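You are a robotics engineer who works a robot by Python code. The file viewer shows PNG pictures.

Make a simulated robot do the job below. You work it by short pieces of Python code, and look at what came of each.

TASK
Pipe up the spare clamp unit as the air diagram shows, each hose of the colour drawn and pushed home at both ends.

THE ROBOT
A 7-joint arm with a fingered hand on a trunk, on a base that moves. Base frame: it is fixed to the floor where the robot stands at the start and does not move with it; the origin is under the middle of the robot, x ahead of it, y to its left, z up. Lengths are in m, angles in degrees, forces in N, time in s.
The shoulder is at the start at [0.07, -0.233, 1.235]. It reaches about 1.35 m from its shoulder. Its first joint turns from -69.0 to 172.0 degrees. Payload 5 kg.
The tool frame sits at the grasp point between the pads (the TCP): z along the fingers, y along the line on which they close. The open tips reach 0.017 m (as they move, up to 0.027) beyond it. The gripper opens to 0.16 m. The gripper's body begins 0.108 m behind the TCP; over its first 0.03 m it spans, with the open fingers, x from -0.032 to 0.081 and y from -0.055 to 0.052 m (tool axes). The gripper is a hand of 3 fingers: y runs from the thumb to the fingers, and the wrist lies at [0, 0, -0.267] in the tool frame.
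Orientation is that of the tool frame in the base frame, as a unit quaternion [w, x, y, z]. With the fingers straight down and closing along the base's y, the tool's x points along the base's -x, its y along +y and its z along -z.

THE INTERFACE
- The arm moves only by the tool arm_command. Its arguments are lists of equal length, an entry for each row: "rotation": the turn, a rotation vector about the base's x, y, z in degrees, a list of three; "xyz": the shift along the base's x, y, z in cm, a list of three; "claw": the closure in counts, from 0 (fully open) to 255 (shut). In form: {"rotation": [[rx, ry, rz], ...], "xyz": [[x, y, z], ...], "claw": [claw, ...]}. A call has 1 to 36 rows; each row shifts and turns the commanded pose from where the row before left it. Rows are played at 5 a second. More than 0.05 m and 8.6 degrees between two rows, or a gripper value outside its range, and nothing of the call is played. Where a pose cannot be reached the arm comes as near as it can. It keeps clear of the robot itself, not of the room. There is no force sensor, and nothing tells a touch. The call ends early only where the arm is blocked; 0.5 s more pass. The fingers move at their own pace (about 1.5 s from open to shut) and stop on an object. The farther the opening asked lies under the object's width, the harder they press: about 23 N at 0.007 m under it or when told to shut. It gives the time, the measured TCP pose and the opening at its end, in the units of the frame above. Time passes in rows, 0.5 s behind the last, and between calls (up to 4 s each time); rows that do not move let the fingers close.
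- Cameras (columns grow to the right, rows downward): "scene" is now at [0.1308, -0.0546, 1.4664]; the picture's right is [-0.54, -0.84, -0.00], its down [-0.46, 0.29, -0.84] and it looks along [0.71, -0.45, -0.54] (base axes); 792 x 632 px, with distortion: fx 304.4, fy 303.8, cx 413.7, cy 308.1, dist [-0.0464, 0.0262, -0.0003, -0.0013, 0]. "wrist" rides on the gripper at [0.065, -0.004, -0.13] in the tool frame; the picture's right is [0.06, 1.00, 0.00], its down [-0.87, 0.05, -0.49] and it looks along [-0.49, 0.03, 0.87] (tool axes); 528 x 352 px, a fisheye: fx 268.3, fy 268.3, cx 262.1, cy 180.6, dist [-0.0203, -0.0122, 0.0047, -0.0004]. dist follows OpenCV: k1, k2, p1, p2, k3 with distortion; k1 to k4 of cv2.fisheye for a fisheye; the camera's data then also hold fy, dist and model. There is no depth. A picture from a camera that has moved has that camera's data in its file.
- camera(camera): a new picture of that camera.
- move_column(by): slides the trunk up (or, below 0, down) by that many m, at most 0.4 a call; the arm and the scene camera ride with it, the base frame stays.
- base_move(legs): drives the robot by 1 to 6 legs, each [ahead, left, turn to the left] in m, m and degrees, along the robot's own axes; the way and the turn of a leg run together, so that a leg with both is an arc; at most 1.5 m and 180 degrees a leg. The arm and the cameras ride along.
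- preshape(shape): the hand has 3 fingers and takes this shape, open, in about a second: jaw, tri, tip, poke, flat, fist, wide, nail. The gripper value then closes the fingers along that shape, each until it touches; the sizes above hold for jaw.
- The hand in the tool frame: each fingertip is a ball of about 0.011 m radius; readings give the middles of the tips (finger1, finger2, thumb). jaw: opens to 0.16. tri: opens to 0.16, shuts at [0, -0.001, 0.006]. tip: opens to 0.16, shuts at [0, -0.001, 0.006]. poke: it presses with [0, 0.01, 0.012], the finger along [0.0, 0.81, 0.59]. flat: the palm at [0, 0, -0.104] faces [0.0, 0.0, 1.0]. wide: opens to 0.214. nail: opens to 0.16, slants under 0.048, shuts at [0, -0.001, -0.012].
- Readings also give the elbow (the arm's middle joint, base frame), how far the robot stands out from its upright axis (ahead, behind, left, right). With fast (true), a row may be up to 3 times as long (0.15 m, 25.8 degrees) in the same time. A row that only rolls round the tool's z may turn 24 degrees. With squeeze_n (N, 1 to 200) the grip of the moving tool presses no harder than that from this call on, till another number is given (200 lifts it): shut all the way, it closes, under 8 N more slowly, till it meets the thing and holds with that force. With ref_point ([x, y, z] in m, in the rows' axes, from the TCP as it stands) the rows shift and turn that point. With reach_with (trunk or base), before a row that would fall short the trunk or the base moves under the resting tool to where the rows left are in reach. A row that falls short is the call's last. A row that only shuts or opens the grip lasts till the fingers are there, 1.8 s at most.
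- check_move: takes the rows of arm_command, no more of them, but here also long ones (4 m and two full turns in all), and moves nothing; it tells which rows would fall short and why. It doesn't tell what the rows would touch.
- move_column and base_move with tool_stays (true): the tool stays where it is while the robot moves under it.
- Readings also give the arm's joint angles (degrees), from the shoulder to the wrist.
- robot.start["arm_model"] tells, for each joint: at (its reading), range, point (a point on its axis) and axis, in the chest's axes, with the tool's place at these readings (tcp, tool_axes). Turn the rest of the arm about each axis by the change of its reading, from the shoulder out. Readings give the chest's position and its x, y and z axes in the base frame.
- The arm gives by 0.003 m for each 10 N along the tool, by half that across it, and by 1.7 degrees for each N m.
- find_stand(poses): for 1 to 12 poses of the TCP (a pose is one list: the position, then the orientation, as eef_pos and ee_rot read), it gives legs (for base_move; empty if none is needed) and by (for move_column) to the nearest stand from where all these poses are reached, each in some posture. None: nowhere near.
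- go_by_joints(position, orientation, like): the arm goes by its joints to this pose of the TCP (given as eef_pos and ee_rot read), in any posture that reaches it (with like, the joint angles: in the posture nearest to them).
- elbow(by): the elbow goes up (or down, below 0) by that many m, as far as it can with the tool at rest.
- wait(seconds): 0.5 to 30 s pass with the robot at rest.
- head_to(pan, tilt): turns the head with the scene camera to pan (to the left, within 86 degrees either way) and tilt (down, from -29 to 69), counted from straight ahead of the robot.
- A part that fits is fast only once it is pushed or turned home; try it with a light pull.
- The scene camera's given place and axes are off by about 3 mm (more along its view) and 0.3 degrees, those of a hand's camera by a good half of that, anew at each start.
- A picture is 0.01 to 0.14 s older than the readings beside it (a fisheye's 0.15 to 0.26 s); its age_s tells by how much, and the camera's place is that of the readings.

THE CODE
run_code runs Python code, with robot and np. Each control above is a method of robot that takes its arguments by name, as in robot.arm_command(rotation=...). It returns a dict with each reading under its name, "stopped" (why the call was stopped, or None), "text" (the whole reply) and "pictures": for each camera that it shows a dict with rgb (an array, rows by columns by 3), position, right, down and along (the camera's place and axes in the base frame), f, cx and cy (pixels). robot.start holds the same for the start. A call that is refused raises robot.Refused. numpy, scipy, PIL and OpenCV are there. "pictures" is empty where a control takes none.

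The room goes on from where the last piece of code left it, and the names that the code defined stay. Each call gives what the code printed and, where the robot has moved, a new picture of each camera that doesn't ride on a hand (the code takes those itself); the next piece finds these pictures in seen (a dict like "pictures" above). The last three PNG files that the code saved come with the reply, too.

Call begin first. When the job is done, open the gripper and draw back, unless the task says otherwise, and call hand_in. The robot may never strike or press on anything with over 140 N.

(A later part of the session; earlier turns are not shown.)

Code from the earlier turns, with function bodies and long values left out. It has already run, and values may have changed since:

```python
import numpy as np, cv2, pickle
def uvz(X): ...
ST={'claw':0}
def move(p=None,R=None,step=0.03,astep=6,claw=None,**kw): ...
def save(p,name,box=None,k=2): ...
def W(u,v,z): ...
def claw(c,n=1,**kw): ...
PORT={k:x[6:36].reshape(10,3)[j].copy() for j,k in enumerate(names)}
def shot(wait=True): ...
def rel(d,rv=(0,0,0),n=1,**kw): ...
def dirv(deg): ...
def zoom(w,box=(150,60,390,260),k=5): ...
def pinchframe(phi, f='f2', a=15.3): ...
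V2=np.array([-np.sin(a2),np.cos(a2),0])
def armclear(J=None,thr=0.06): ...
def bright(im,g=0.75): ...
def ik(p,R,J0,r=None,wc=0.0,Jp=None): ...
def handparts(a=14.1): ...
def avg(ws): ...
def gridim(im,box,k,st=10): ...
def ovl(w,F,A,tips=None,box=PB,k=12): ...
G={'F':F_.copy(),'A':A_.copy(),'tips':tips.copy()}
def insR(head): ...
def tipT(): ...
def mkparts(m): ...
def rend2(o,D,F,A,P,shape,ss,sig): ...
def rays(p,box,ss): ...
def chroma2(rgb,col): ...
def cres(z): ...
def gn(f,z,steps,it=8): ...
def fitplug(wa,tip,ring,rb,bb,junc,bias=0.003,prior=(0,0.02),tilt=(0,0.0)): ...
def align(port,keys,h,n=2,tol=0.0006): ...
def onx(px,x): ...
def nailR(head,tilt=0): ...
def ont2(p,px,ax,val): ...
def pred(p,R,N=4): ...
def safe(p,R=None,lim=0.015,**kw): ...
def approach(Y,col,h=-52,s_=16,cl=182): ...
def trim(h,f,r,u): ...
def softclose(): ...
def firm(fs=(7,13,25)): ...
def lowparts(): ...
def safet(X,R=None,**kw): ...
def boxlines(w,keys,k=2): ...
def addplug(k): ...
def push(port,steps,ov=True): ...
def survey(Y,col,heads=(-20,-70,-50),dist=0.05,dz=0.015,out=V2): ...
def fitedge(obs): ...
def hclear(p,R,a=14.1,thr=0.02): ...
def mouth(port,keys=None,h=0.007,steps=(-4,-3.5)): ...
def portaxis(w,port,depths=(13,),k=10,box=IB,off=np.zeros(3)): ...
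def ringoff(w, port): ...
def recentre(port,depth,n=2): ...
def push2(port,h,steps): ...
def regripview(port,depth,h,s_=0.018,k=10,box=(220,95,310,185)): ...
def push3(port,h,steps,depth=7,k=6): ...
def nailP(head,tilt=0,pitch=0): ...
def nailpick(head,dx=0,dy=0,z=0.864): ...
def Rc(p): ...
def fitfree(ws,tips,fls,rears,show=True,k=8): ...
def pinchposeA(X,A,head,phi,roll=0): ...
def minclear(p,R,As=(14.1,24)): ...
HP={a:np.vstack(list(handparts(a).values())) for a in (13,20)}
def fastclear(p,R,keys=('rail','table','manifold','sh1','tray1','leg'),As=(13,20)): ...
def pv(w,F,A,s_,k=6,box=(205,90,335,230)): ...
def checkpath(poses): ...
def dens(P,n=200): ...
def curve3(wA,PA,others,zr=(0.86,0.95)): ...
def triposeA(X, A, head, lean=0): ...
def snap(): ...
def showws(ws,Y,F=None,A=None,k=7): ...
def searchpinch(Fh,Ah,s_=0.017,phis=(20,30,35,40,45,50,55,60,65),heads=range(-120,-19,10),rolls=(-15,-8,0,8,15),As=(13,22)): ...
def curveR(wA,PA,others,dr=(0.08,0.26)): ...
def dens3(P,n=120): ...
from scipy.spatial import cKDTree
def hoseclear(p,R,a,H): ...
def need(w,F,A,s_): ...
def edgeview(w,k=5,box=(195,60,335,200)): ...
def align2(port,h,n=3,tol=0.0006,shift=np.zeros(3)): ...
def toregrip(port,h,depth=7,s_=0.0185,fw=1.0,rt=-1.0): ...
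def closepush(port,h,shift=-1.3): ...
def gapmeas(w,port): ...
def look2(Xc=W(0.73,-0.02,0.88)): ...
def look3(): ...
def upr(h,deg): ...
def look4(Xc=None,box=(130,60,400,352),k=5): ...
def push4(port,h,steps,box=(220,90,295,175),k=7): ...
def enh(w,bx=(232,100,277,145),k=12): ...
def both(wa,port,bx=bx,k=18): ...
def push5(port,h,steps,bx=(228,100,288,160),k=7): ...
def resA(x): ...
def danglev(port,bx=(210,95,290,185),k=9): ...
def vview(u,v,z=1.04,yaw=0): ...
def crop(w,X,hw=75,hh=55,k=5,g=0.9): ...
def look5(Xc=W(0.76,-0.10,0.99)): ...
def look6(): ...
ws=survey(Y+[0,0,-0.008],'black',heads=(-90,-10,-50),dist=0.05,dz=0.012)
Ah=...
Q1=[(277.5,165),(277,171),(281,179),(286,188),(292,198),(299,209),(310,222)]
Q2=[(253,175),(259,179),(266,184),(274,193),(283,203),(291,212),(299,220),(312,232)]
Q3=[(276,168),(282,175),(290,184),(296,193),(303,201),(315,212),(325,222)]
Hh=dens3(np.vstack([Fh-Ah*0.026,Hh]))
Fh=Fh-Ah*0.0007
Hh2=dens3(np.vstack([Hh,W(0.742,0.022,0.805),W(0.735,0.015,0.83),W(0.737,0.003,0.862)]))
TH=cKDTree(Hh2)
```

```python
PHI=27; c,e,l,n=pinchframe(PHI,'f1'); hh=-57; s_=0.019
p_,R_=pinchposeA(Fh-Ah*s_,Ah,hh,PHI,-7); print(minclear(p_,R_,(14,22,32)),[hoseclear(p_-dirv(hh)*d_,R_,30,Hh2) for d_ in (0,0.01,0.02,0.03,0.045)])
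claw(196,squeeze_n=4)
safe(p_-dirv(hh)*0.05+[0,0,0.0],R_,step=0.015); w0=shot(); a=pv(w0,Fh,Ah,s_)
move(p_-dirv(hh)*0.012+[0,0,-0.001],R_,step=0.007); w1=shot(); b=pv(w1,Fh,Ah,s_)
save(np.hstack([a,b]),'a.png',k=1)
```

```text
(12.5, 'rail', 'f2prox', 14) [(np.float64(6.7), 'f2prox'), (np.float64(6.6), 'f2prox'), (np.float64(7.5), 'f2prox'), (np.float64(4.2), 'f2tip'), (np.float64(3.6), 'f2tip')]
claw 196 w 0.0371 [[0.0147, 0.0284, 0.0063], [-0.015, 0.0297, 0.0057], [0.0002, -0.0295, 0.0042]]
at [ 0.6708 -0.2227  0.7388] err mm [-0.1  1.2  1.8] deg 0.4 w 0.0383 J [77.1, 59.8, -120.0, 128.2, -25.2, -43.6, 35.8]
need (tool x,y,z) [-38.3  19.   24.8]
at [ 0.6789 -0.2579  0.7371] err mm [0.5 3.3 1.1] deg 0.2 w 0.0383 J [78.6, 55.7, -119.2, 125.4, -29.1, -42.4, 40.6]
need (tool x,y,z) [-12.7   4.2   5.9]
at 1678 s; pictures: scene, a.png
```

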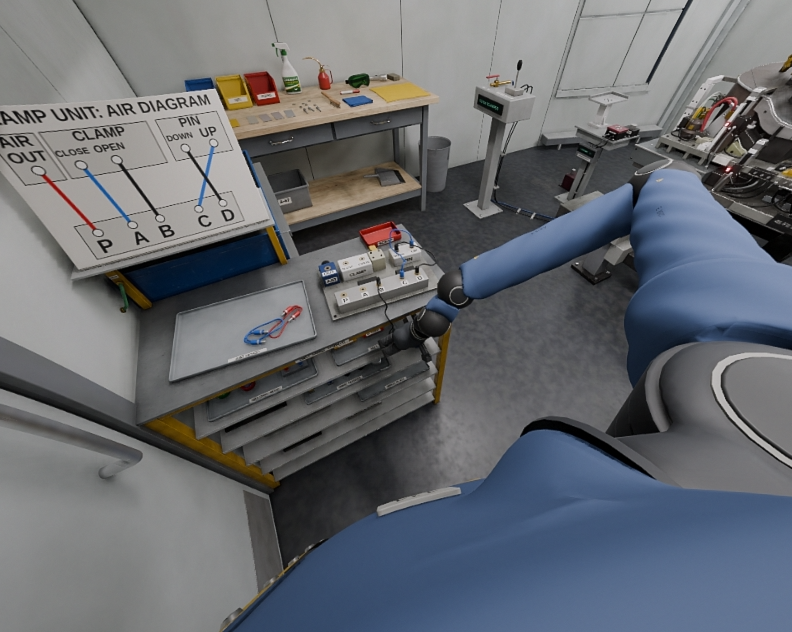

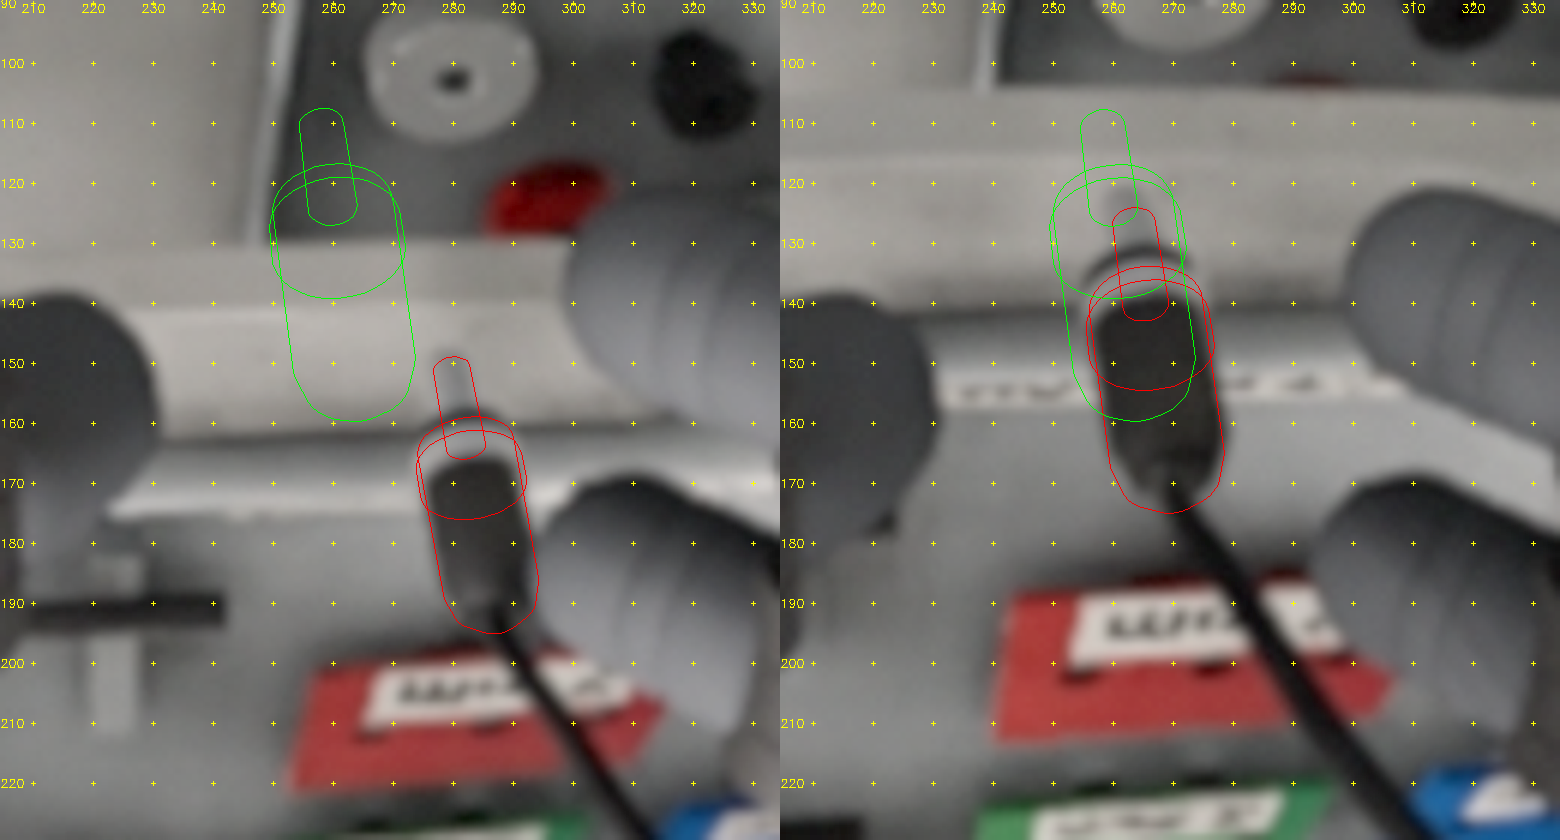

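```python
d=need(w1,Fh,Ah,s_); d=d+ST['R']@np.array([0.0015,-0.0005,0.0005]); rel(d,n=3); w2=shot(); a=pv(w2,Fh,Ah,s_)
claw(216); w3=shot(); b=pv(w3,Fh,Ah,s_)
save(np.hstack([a,b]),'a.png',k=1)
```

```text
need (tool x,y,z) [0.9 0.9 0.6]
claw 216 w 0.0261 [[0.0149, 0.0209, 0.006], [-0.0147, 0.0219, 0.0066], [-0.0003, -0.0228, 0.004]]
need (tool x,y,z) [0.9 0.9 0.6]
at 1688 s; pictures: scene, a.png
```

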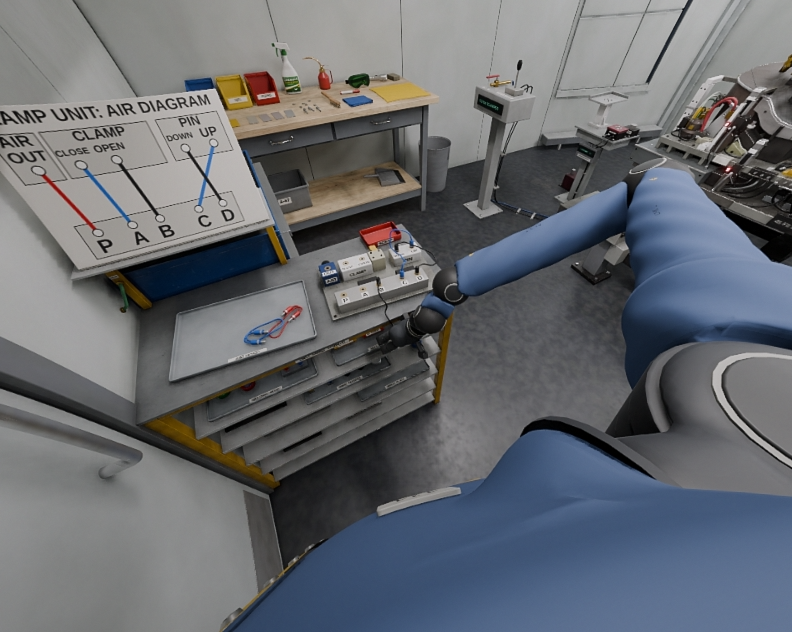

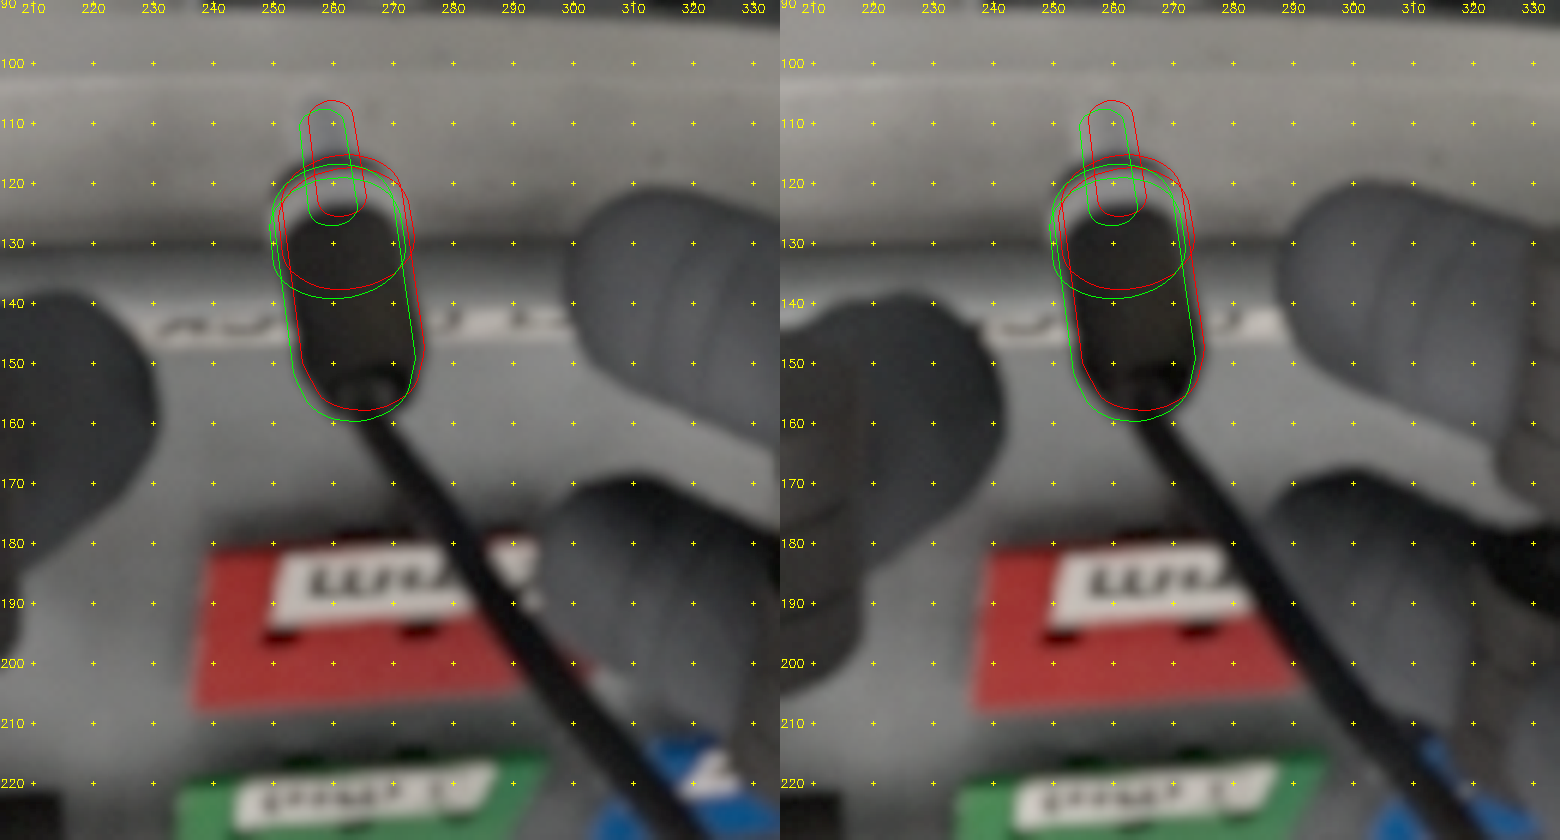

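```python
ims=[]
claw(228)
for f_ in (4,7,11):
    claw(255,n=2,squeeze_n=f_); w=shot(); ims.append(pv(w,Fh,Ah,s_,k=5,box=(205,90,320,220))); t=w['tips']; print('gap',np.linalg.norm(t[0]-t[2]))
save(np.hstack(ims),'a.png',k=1)
```

```text
claw 228 w 0.0172 [[0.0143, 0.0177, 0.0064], [-0.0145, 0.0189, 0.0062], [-0.0004, -0.0202, 0.0038]]
claw 255 w 0.0042 [[0.0154, 0.013, 0.0062], [-0.0145, 0.0042, 0.0057], [-0.0002, -0.0171, 0.0044]]
need (tool x,y,z) [0.9 0.9 0.6]
gap 0.03210560698694233
claw 255 w 0.001 [[0.015, 0.013, 0.007], [-0.0153, 0.0008, 0.0046], [0.0004, -0.0142, 0.0051]]
need (tool x,y,z) [0.9 0.9 0.6]
gap 0.030929112499391252
claw 255 w 0.0014 [[0.015, 0.013, 0.007], [-0.0148, -0.0001, 0.004], [-0.0003, -0.0129, 0.0042]]
need (tool x,y,z) [0.9 0.9 0.6]
gap 0.03021158718108004
at 1699 s; pictures: scene, a.png
```

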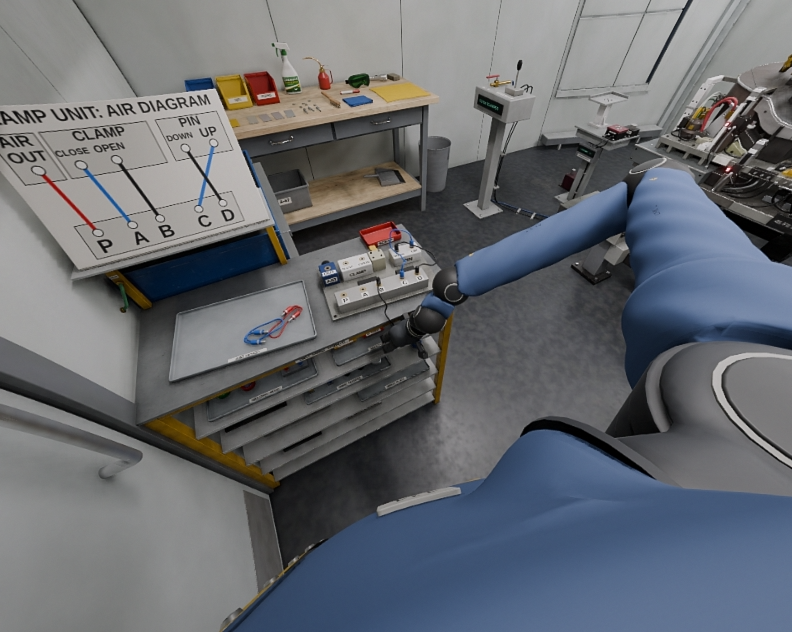

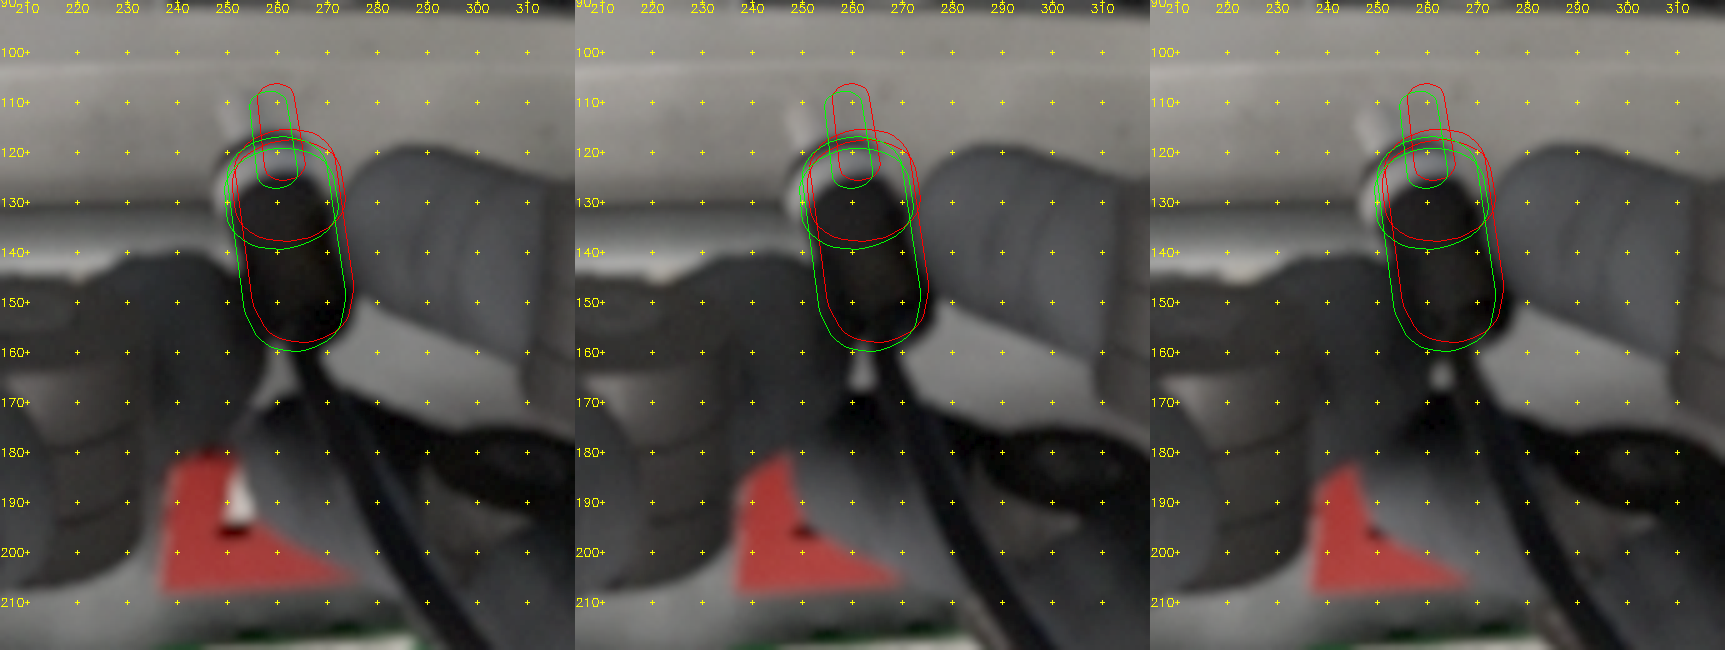

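```python
rel(V2*0.025+[0,0,0.008],n=4)
ims=[]; bx=(228,95,298,175)
for f_ in (15,20,26):
    claw(255,n=2,squeeze_n=f_); w=avg([shot(),shot()]); ims.append(gridim(bright(zoom(w,bx,8),0.6),bx,8)); t=w['tips']; print('gap',np.linalg.norm(t[0]-t[2]))
save(np.hstack(ims),'a.png',k=1); wa=w
save(gridim(bright(zoom(wa,bx,14),0.7),bx,14,5),'b.png',k=1)
```

```text
claw 255 w 0.0006 [[0.015, 0.013, 0.007], [-0.0148, -0.0001, 0.004], [-0.0002, -0.0119, 0.0044]]
gap 0.029288393605658877
claw 255 w 0.0 [[0.0147, 0.0138, 0.0068], [-0.0149, -0.0011, 0.0042], [-0.0002, -0.0119, 0.0044]]
gap 0.02980369104658012
claw 255 w 0.0 [[0.0147, 0.0138, 0.0068], [-0.0149, -0.0011, 0.0042], [-0.0001, -0.0115, 0.0033]]
gap 0.02951914632912002
at 1704 s; pictures: scene, a.png, b.png
```

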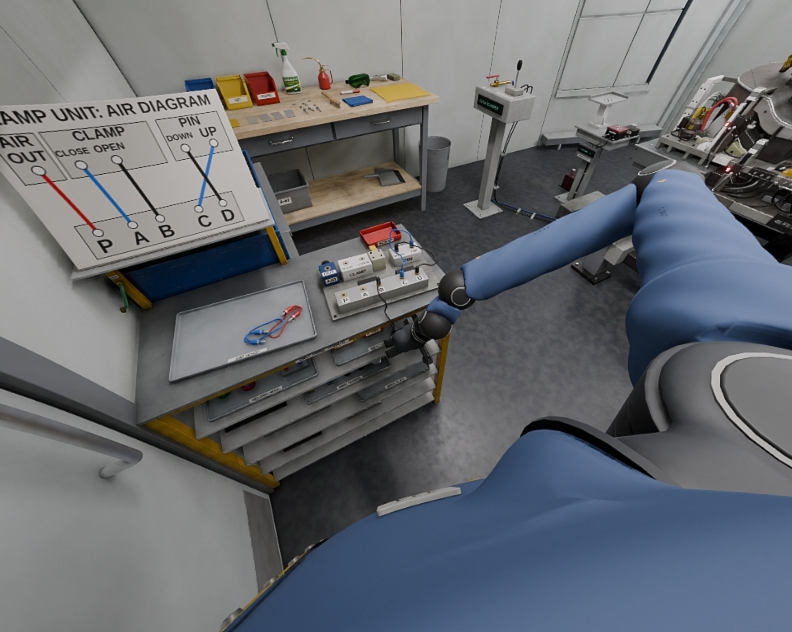

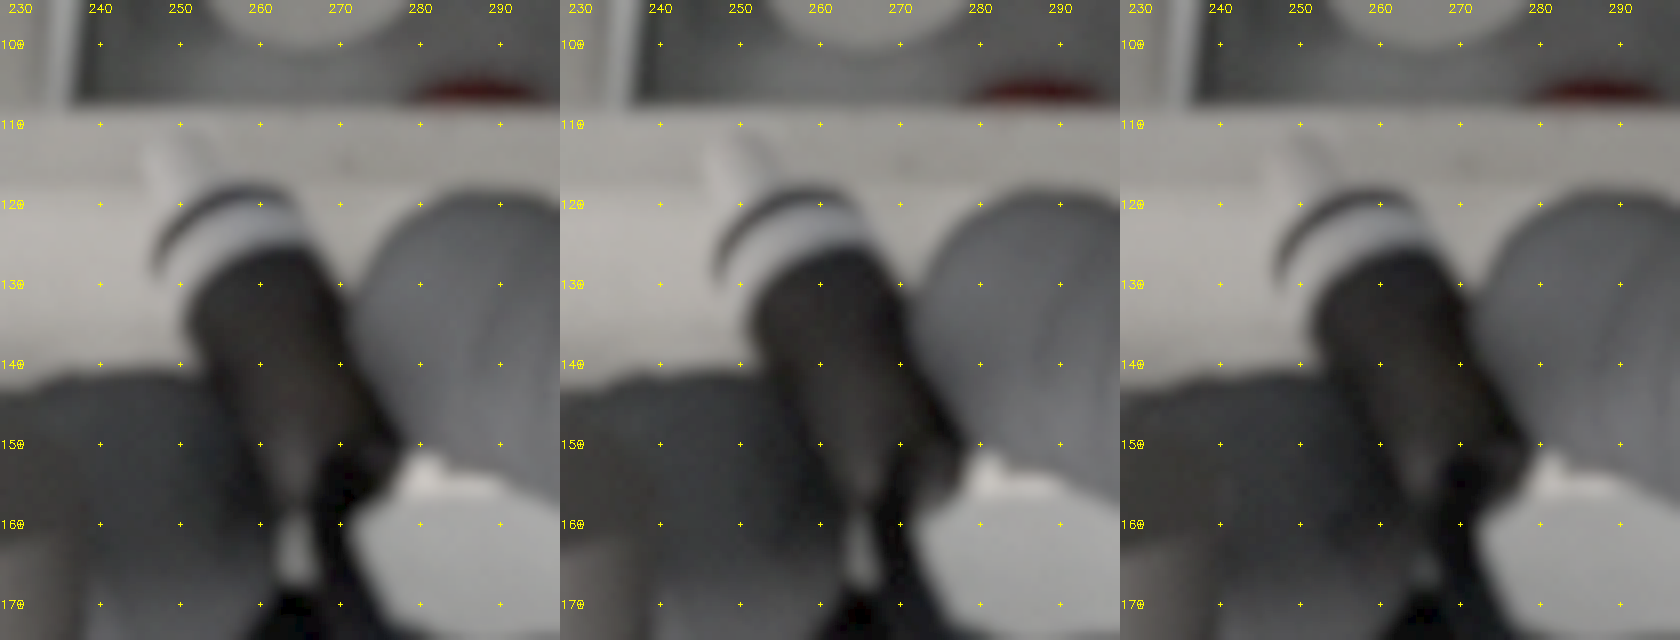

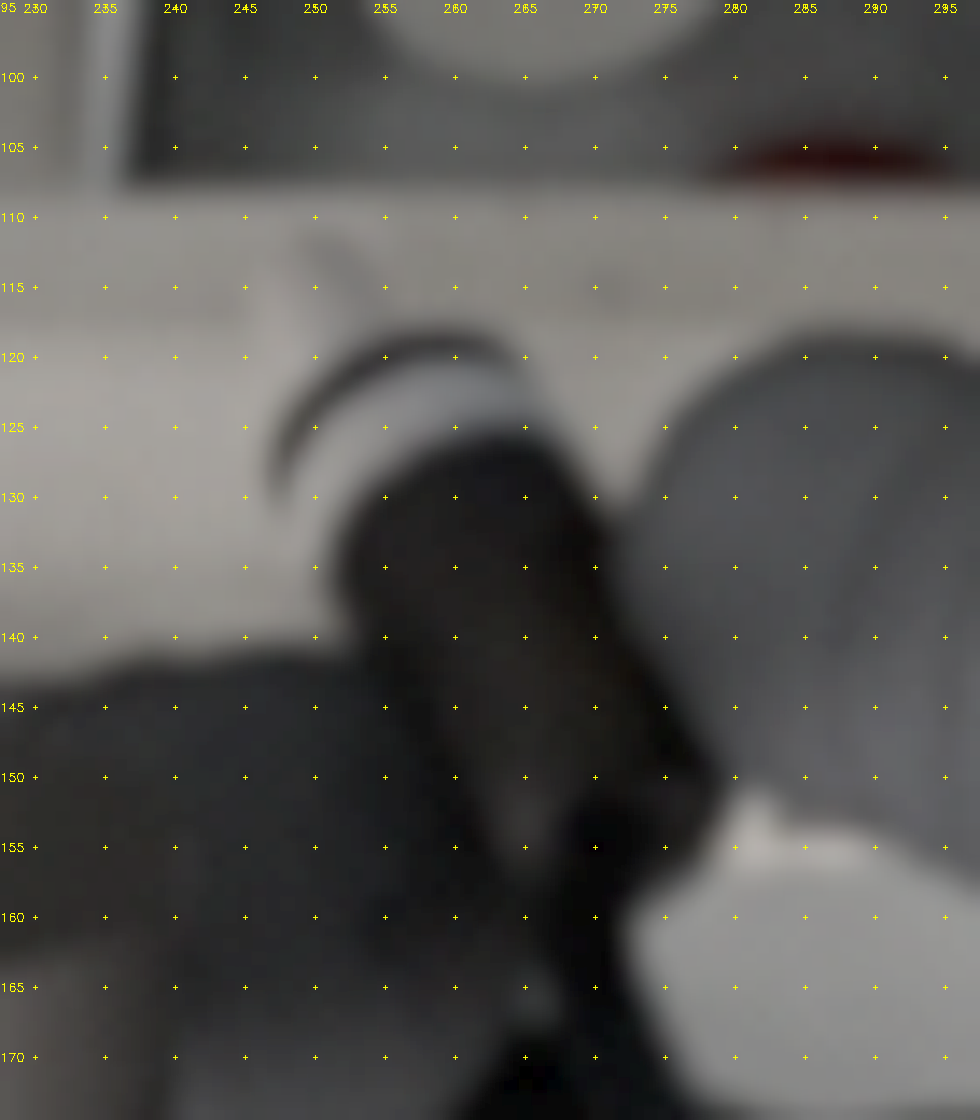

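```python
picks=([(245.8,114),(247,111.7),(249.8,110.7),(252.3,111.7)],[(246.6,129.5),(247.5,124.5),(251,120.5),(255.5,118),(260,117.6),(263,119)],[(248.3,129.5),(249.7,125.3),(253,122.2),(257.5,120.2),(261.5,120.1)],[(251.3,135),(253,130.5),(257,127.3),(261.5,125.4),(266,126)],(271.2,154))
for pr in (0.02,0.5):
    fitplug(wa,*picks,bias=0.0,prior=(0,pr))
print('lean',np.degrees(np.arccos(G['A'][2])))
save(ovl(wa,G['F'],G['A'],G['tips'],box=bx,k=12),'a.png',k=1)
for h in (-80,-95,-110,-120):
    RI=insR(h); p_=PORT['OPEN']+[0,0,-0.013]-RI@tipT()
    print(h,hclear(p_,RI,12,0.02),'open',minclear(p_,RI,(21,)),{k_:uvz(p_+v.mean(0)@RI.T).round(3).tolist() for k_,v in handparts(14).items() if k_ in('tdj','tmj','f1dj','f1mj')})
```

```text
de,dl,s,tilt_l,tilt_e [ 7.4   0.78 26.68  5.64 -8.12] rms 0.34 F [ 0.0123 -0.0056  0.0306] A [ 0.3952 -0.3939  0.8299]
de,dl,s,tilt_l,tilt_e [ 1.01  0.95 20.86  2.62 -8.28] rms 0.43 F [ 0.0143 -0.0054  0.0234] A [ 0.3541 -0.3758  0.8564]
lean 31.086854598959587
-80 {'clamp': (1.9, 'tnail')} open (0.0, 'clamp', 'tnail', 21) {'f1dj': [0.771, -0.208, 0.96], 'f1mj': [0.778, -0.196, 0.996], 'tdj': [0.711, -0.204, 0.947], 'tmj': [0.681, -0.183, 0.965]}
-95 {'clamp': (1.9, 'tnail')} open (0.0, 'clamp', 'tnail', 21) {'f1dj': [0.773, -0.215, 0.96], 'f1mj': [0.782, -0.204, 0.996], 'tdj': [0.715, -0.195, 0.947], 'tmj': [0.692, -0.167, 0.965]}
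-110 {'clamp': (1.9, 'tnail')} open (0.0, 'clamp', 'tnail', 21) {'f1dj': [0.772, -0.221, 0.96], 'f1mj': [0.784, -0.214, 0.996], 'tdj': [0.722, -0.188, 0.947], 'tmj': [0.706, -0.155, 0.965]}
-120 {'clamp': (1.9, 'tnail')} open (0.0, 'clamp', 'tnail', 21) {'f1dj': [0.771, -0.226, 0.96], 'f1mj': [0.784, -0.221, 0.996], 'tdj': [0.727, -0.184, 0.947], 'tmj': [0.717, -0.149, 0.965]}
at 1704 s; pictures: a.png
```

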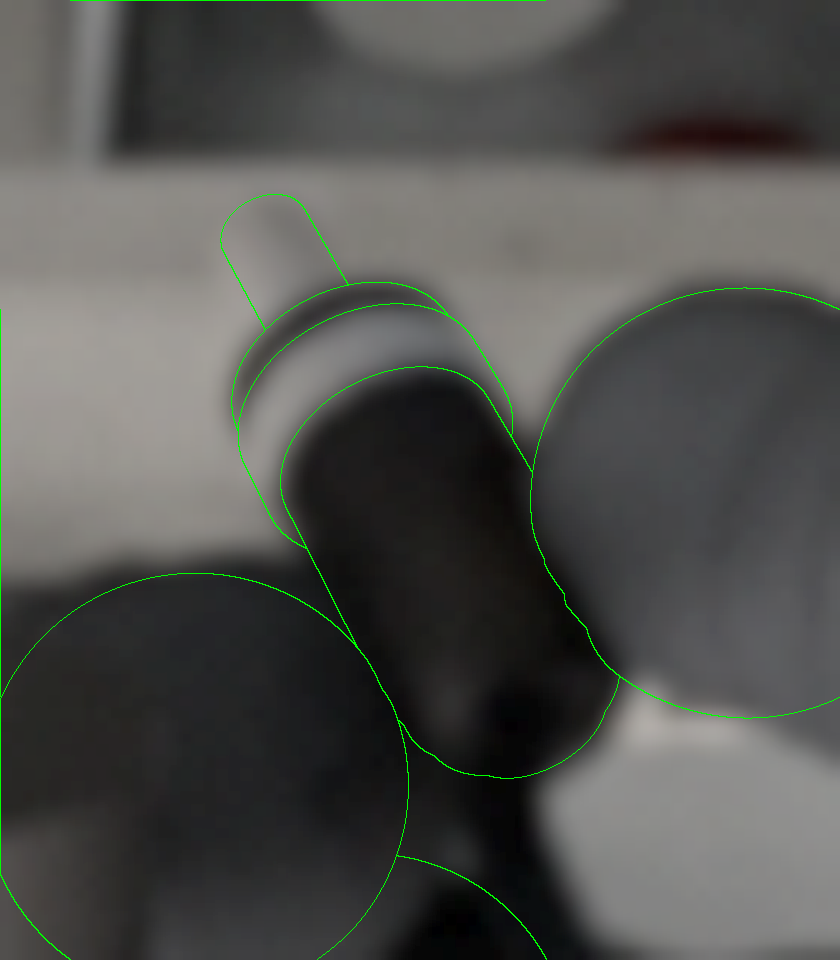

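```python
fitplug(wa,*picks,bias=0.0,prior=(0,2.0))
print(ST['r']['joint angles']); print([(j['range']) for j in robot.start['arm_model']['joints']] if 'joints' in robot.start['arm_model'] else robot.start['arm_model'])
for hE in (30,60,90,110):
    WP=[(W(0.735,0.045,0.76),insR(-57)),(W(0.735,0.045,0.86),upr(-57,8)),(W(0.725,0.0,0.97),upr(-45,10)),(W(0.71,-0.09,1.04),insR(min(hE,10))),(W(0.73,-0.19,1.0),insR(hE*0.8)),(PORT['OPEN']+[0,0,0.02],insR(hE)),(PORT['OPEN']+[0,0,-0.013],insR(hE))]
    ps=[(X-R@tipT(),R) for X,R in WP]
    J=np.array(ST['r']['joint angles'])
    for p_,R_ in ps: J,er=ik(p_,R_,J)
    print(hE,checkpath(ps),J.round(0),armclear(J,0.08),hclear(*ps[-1],14,0.03),'wrist',uvz(ps[-1][0]+ps[-1][1]@[0,0,-0.267]).round(3))
```

```text
de,dl,s,tilt_l,tilt_e [ 0.08  0.97 19.96  2.17 -8.29] rms 0.45 F [ 0.0146 -0.0054  0.0223] A [ 0.348  -0.3729  0.8601]
[78.4, 56.1, -118.4, 127.3, -30.5, -43.7, 41.7]
{'at': [127.81, 44.73, -110.79, 118.57, -83.72, 25.96, 70.4], 'range': [[-66.0, 170.0], [-23.0, 147.0], [-147.0, 147.0], [2.0, 144.0], [-84.0, 84.0], [-115.0, 115.0], [-172.0, 172.0]], 'point': [[0.0652, -0.1401, 0.0014], [0.0652, -0.228, 0.0018], [0.1594, -0.3463, 0.076], [0.4072, -0.5972, 0.2538], [0.6, -0.2184, 0.2271], [0.6395, -0.2329, 0.1427], [0.6398, -0.2334, 0.0877]], 'axis': [[0.0, -1.0, 0.0042], [0.6161, -0.0033, -0.7877], [0.5596, -0.702, 0.4406], [-0.3791, 0.2559, 0.8892], [0.8439, -0.2986, 0.4457], [0.3359, 0.9419, -0.0049], [0.0068, -0.0076, -0.9999]], 'slides': [False, False, False, False, False, False, False], 'tcp': [0.6413, -0.235, -0.124], 'tool_axes': [[-1.0, 0.0003, -0.0068], [0.0004, 1.0, -0.0076], [0.0068, -0.0076, -0.9999]]}
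30 every row is in reach [ 103.   25. -130.   70.  -62.   53.  -43.] {} {'clamp': (0.3, 'tnail')} wrist [ 0.66  -0.32   1.172]
60 every row is in reach [ 104.   11. -143.   60.  -73.   63.  -82.] {} {'clamp': (0.3, 'tnail')} wrist [ 0.724 -0.349  1.172]
90 would fall short: row 25 (row 25: joint 3, 5 at its end (1 is at the shoulder); short by 0.011 m and 3.0 degrees; another posture of the arm reaches the last pose; with reach_with the robot looks for a place from which the rows are in reach) [ 103.    3. -147.   56.  -84.   57. -116.] {'card': 0.032, 'card2': 0.039} {'clamp': (0.3, 'tnail')} wrist [ 0.794 -0.343  1.172]
110 every row is in reach [ 105.    1. -147.   61.  -83.   49. -128.] {'card': -0.005, 'card2': 0.026} {'clamp': (0.3, 'tnail')} wrist [ 0.834 -0.319  1.172]
at 1704 s; pictures: scene
```

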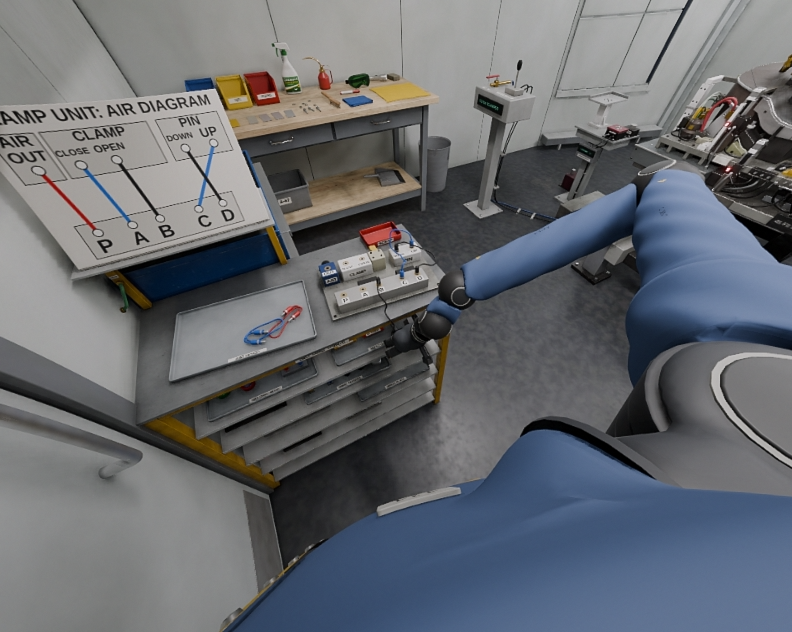

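```python
hI=50
WP=[(W(0.735,0.045,0.76),insR(-57)),(W(0.735,0.045,0.86),upr(-57,8)),(W(0.725,0.0,0.97),upr(-45,10)),(W(0.71,-0.09,1.04),insR(5)),(W(0.73,-0.19,1.0),insR(40)),(PORT['OPEN']+[0,0,0.02],insR(hI))]
print(checkpath([(X-R@tipT(),R) for X,R in WP]))
ims=[]
for i,(X,R) in enumerate(WP[:4]):
    safet(X,R,step=0.012,astep=4)
    if i: ims.append(look4(box=(130,40,400,332)))
save(np.hstack(ims),'a.png',k=1)
```

```text
every row is in reach
at [ 0.6933 -0.2321  0.7986] err mm [-1.2 -0.6 -0.7] deg 0.6 w 0.0 J [83.1, 62.8, -117.1, 129.6, -31.5, -27.2, 45.6]
pred {'h_table': 0.012} [  96.   59. -114.  133.  -52.  -18.   64.]
at [ 0.6978 -0.2381  0.8999] err mm [ 0.6 -1.9  1.1] deg 0.2 w 0.0 J [97.9, 58.4, -114.1, 133.9, -53.1, -17.4, 66.1]
at [ 0.6751 -0.2742  1.0063] err mm [ 1.   1.7 -2.3] deg 0.2 w 0.0 J [107.1, 58.0, -109.9, 129.1, -59.8, -0.1, 56.2]
at [ 0.6275 -0.3532  1.0798] err mm [-0.9 -2.2  0.5] deg 0.2 w 0.0 J [111.3, 50.6, -112.2, 102.9, -63.8, 37.1, -6.3]
at 1715 s; pictures: scene, a.png
```

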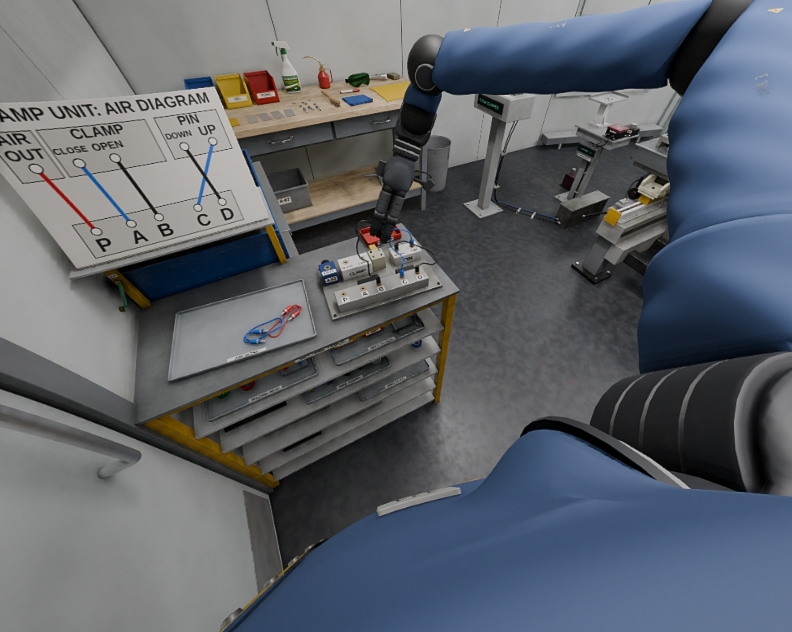

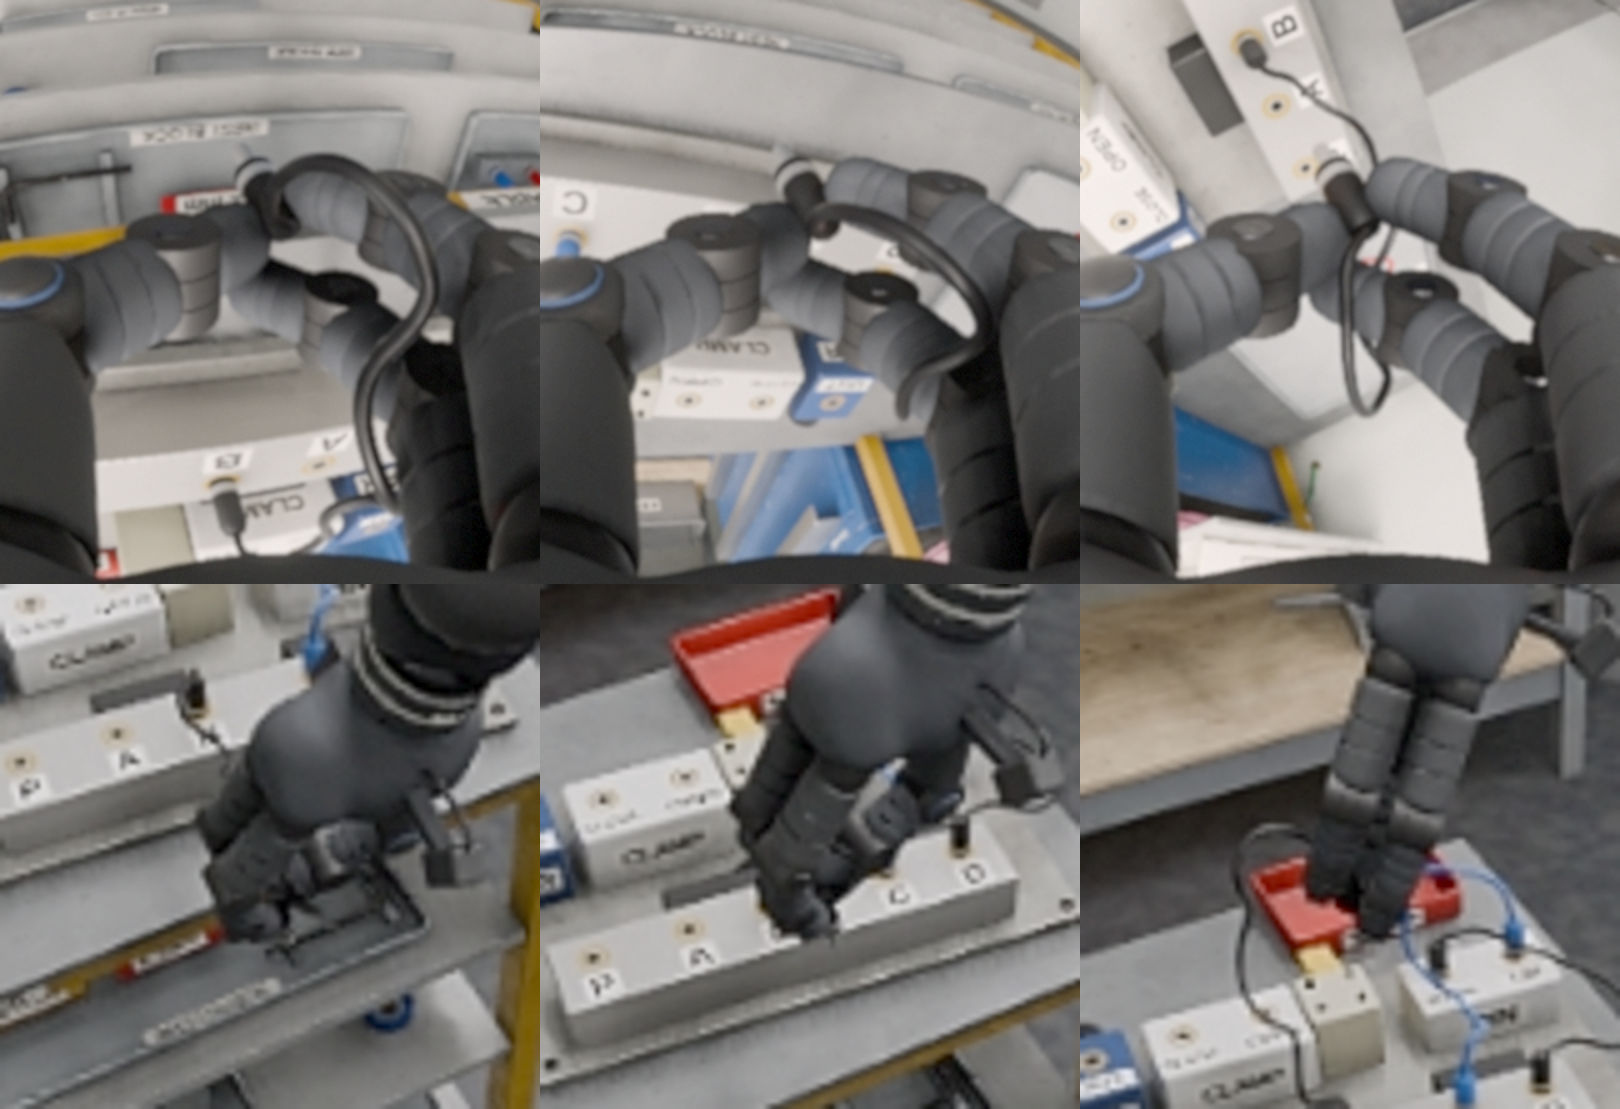

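```python
ims=[]
for i,(X,R) in enumerate(WP[4:]):
    safet(X,R,step=0.012,astep=4); ims.append(look4(box=(130,40,400,332)))
save(np.hstack(ims),'a.png',k=1)
wa=avg([shot(),shot(),shot()]); bx=(225,75,300,175)
save(np.hstack([gridim(bright(zoom(wa,bx,10),0.8),bx,10),ovl(wa,G['F'],G['A'],G['tips'],box=bx,k=10)]),'b.png',k=1)
```

```text
at [ 0.6163 -0.4473  1.0407] err mm [2.1 2.3 1.4] deg 0.1 w 0.0 J [111.6, 25.6, -130.2, 74.8, -72.4, 56.4, -56.1]
at [ 0.6185 -0.4777  0.9751] err mm [-2.4  0.8 -0.2] deg 0.3 w 0.0 J [107.4, 15.9, -138.7, 64.9, -70.9, 61.4, -69.2]
at 1722 s; pictures: scene, a.png, b.png
```

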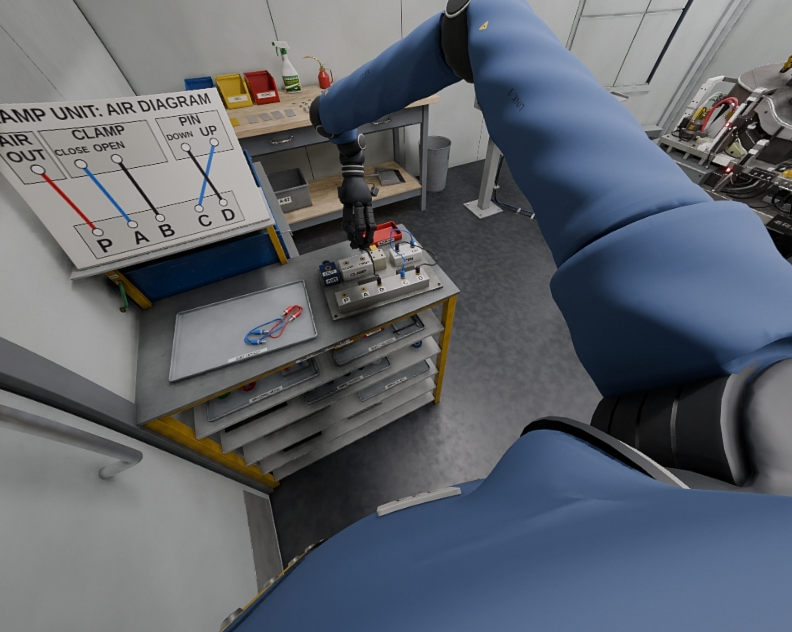

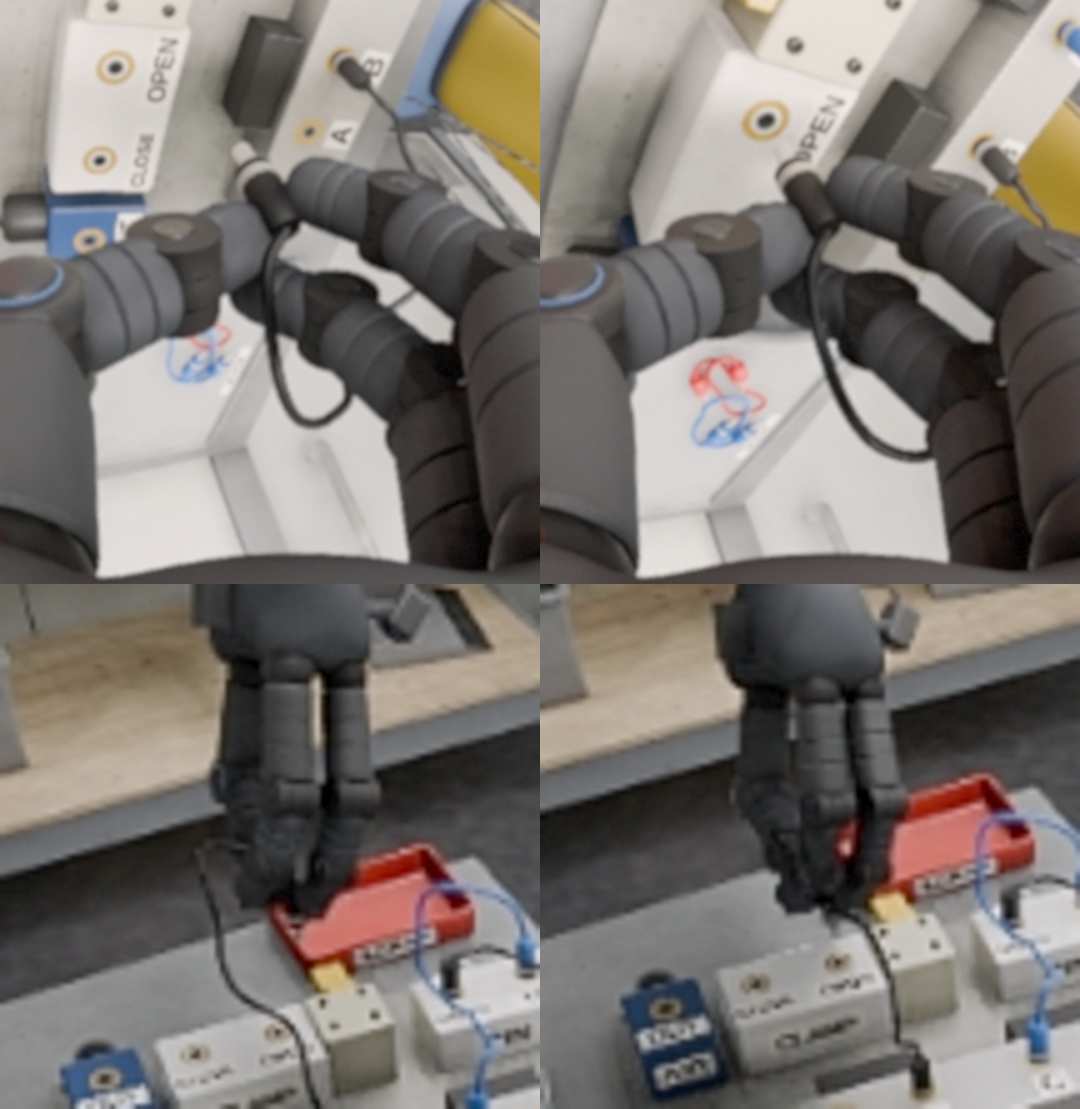

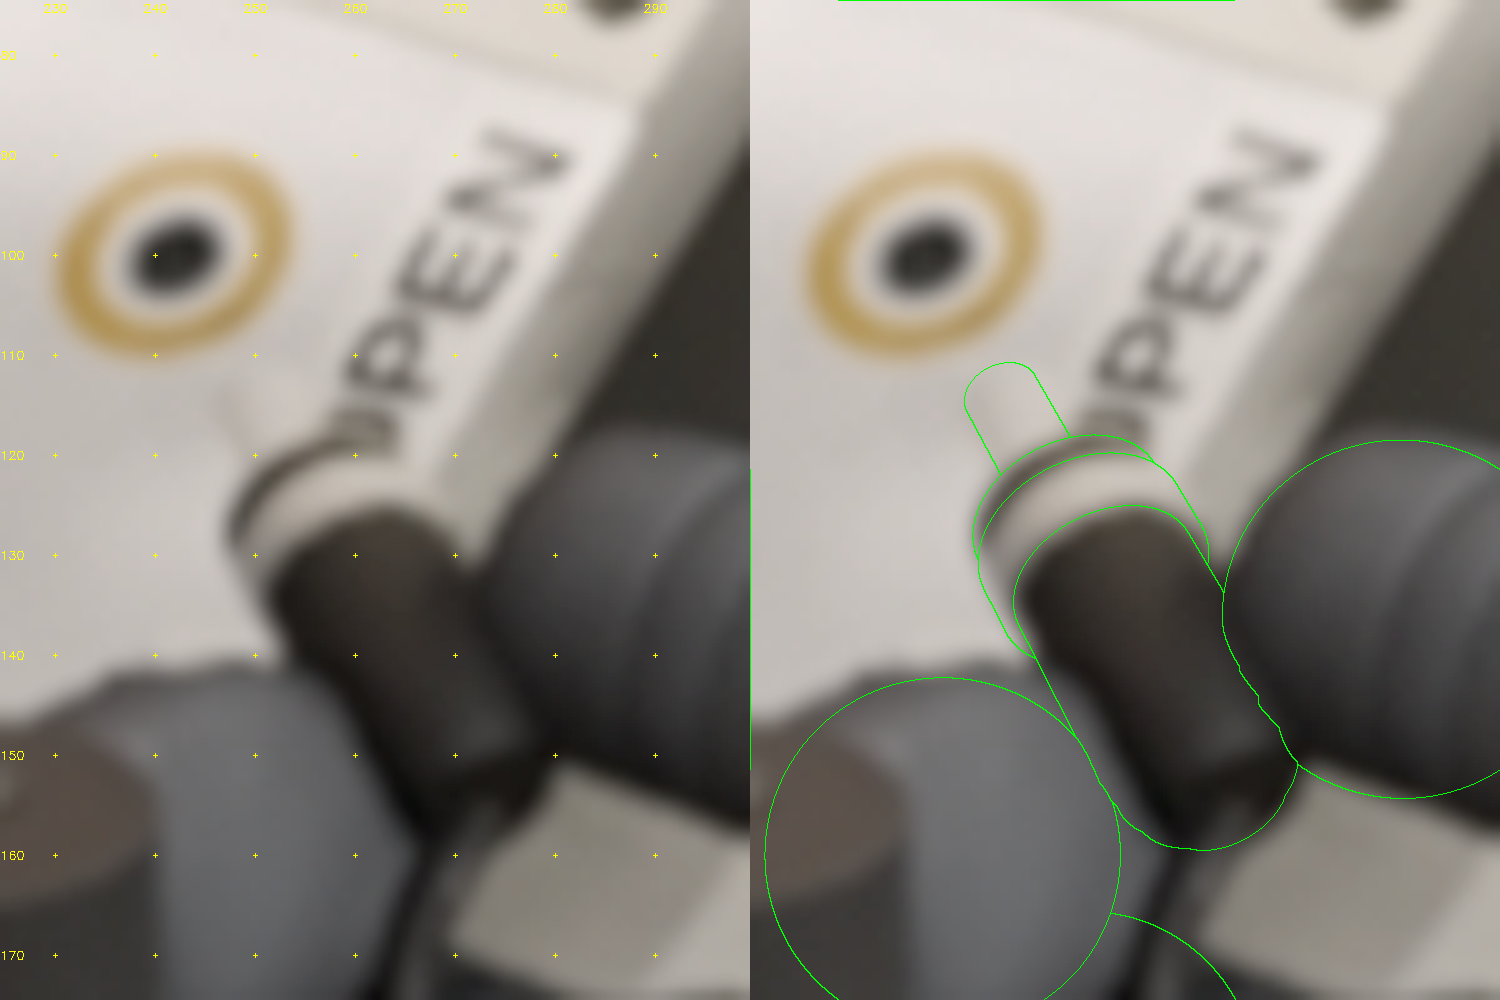

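```python
G['F']=G['F']+np.array([0,0.0002,0])
w,o=align2('OPEN',0.005,tol=0.0005)
push5('OPEN',hI,[(0,0,-2.5),(0,0,-2),(0,0,-1.5),(0,0,-1.5)],bx=(225,92,285,152))
```

```text
ring [-0.2 -0.5  0. ] need [  1.3   1.6 -14.2]
ring [ 0.2 -0.5  0. ] need [ 0.1 -0.3 -0.7]
tip rel ring [ 0.4 -0.7  2.6] dz -3.0 ring px [249.3 110.7] [[0.0147, 0.0138, 0.0068], [-0.0152, -0.0012, 0.004], [-0.0001, -0.0115, 0.0033]]
tip rel ring [ 0.4 -0.2  0.9] dz -1.2 ring px [249.4 112.5] [[0.0147, 0.0138, 0.0068], [-0.0152, -0.0012, 0.004], [-0.0001, -0.0115, 0.0033]]
tip rel ring [ 0.   0.5 -0.5] dz -1.4 ring px [249.4 114.6] [[0.0147, 0.0138, 0.0068], [-0.0152, -0.0012, 0.004], [-0.0001, -0.0115, 0.0033]]
tip rel ring [ 1.5  0.2 -2.4] dz -1.3 ring px [249.9 114.7] [[0.0147, 0.0138, 0.0068], [-0.0152, -0.0012, 0.004], [-0.0001, -0.0115, 0.0033]]
at 1732 s; pictures: scene, a.png
```

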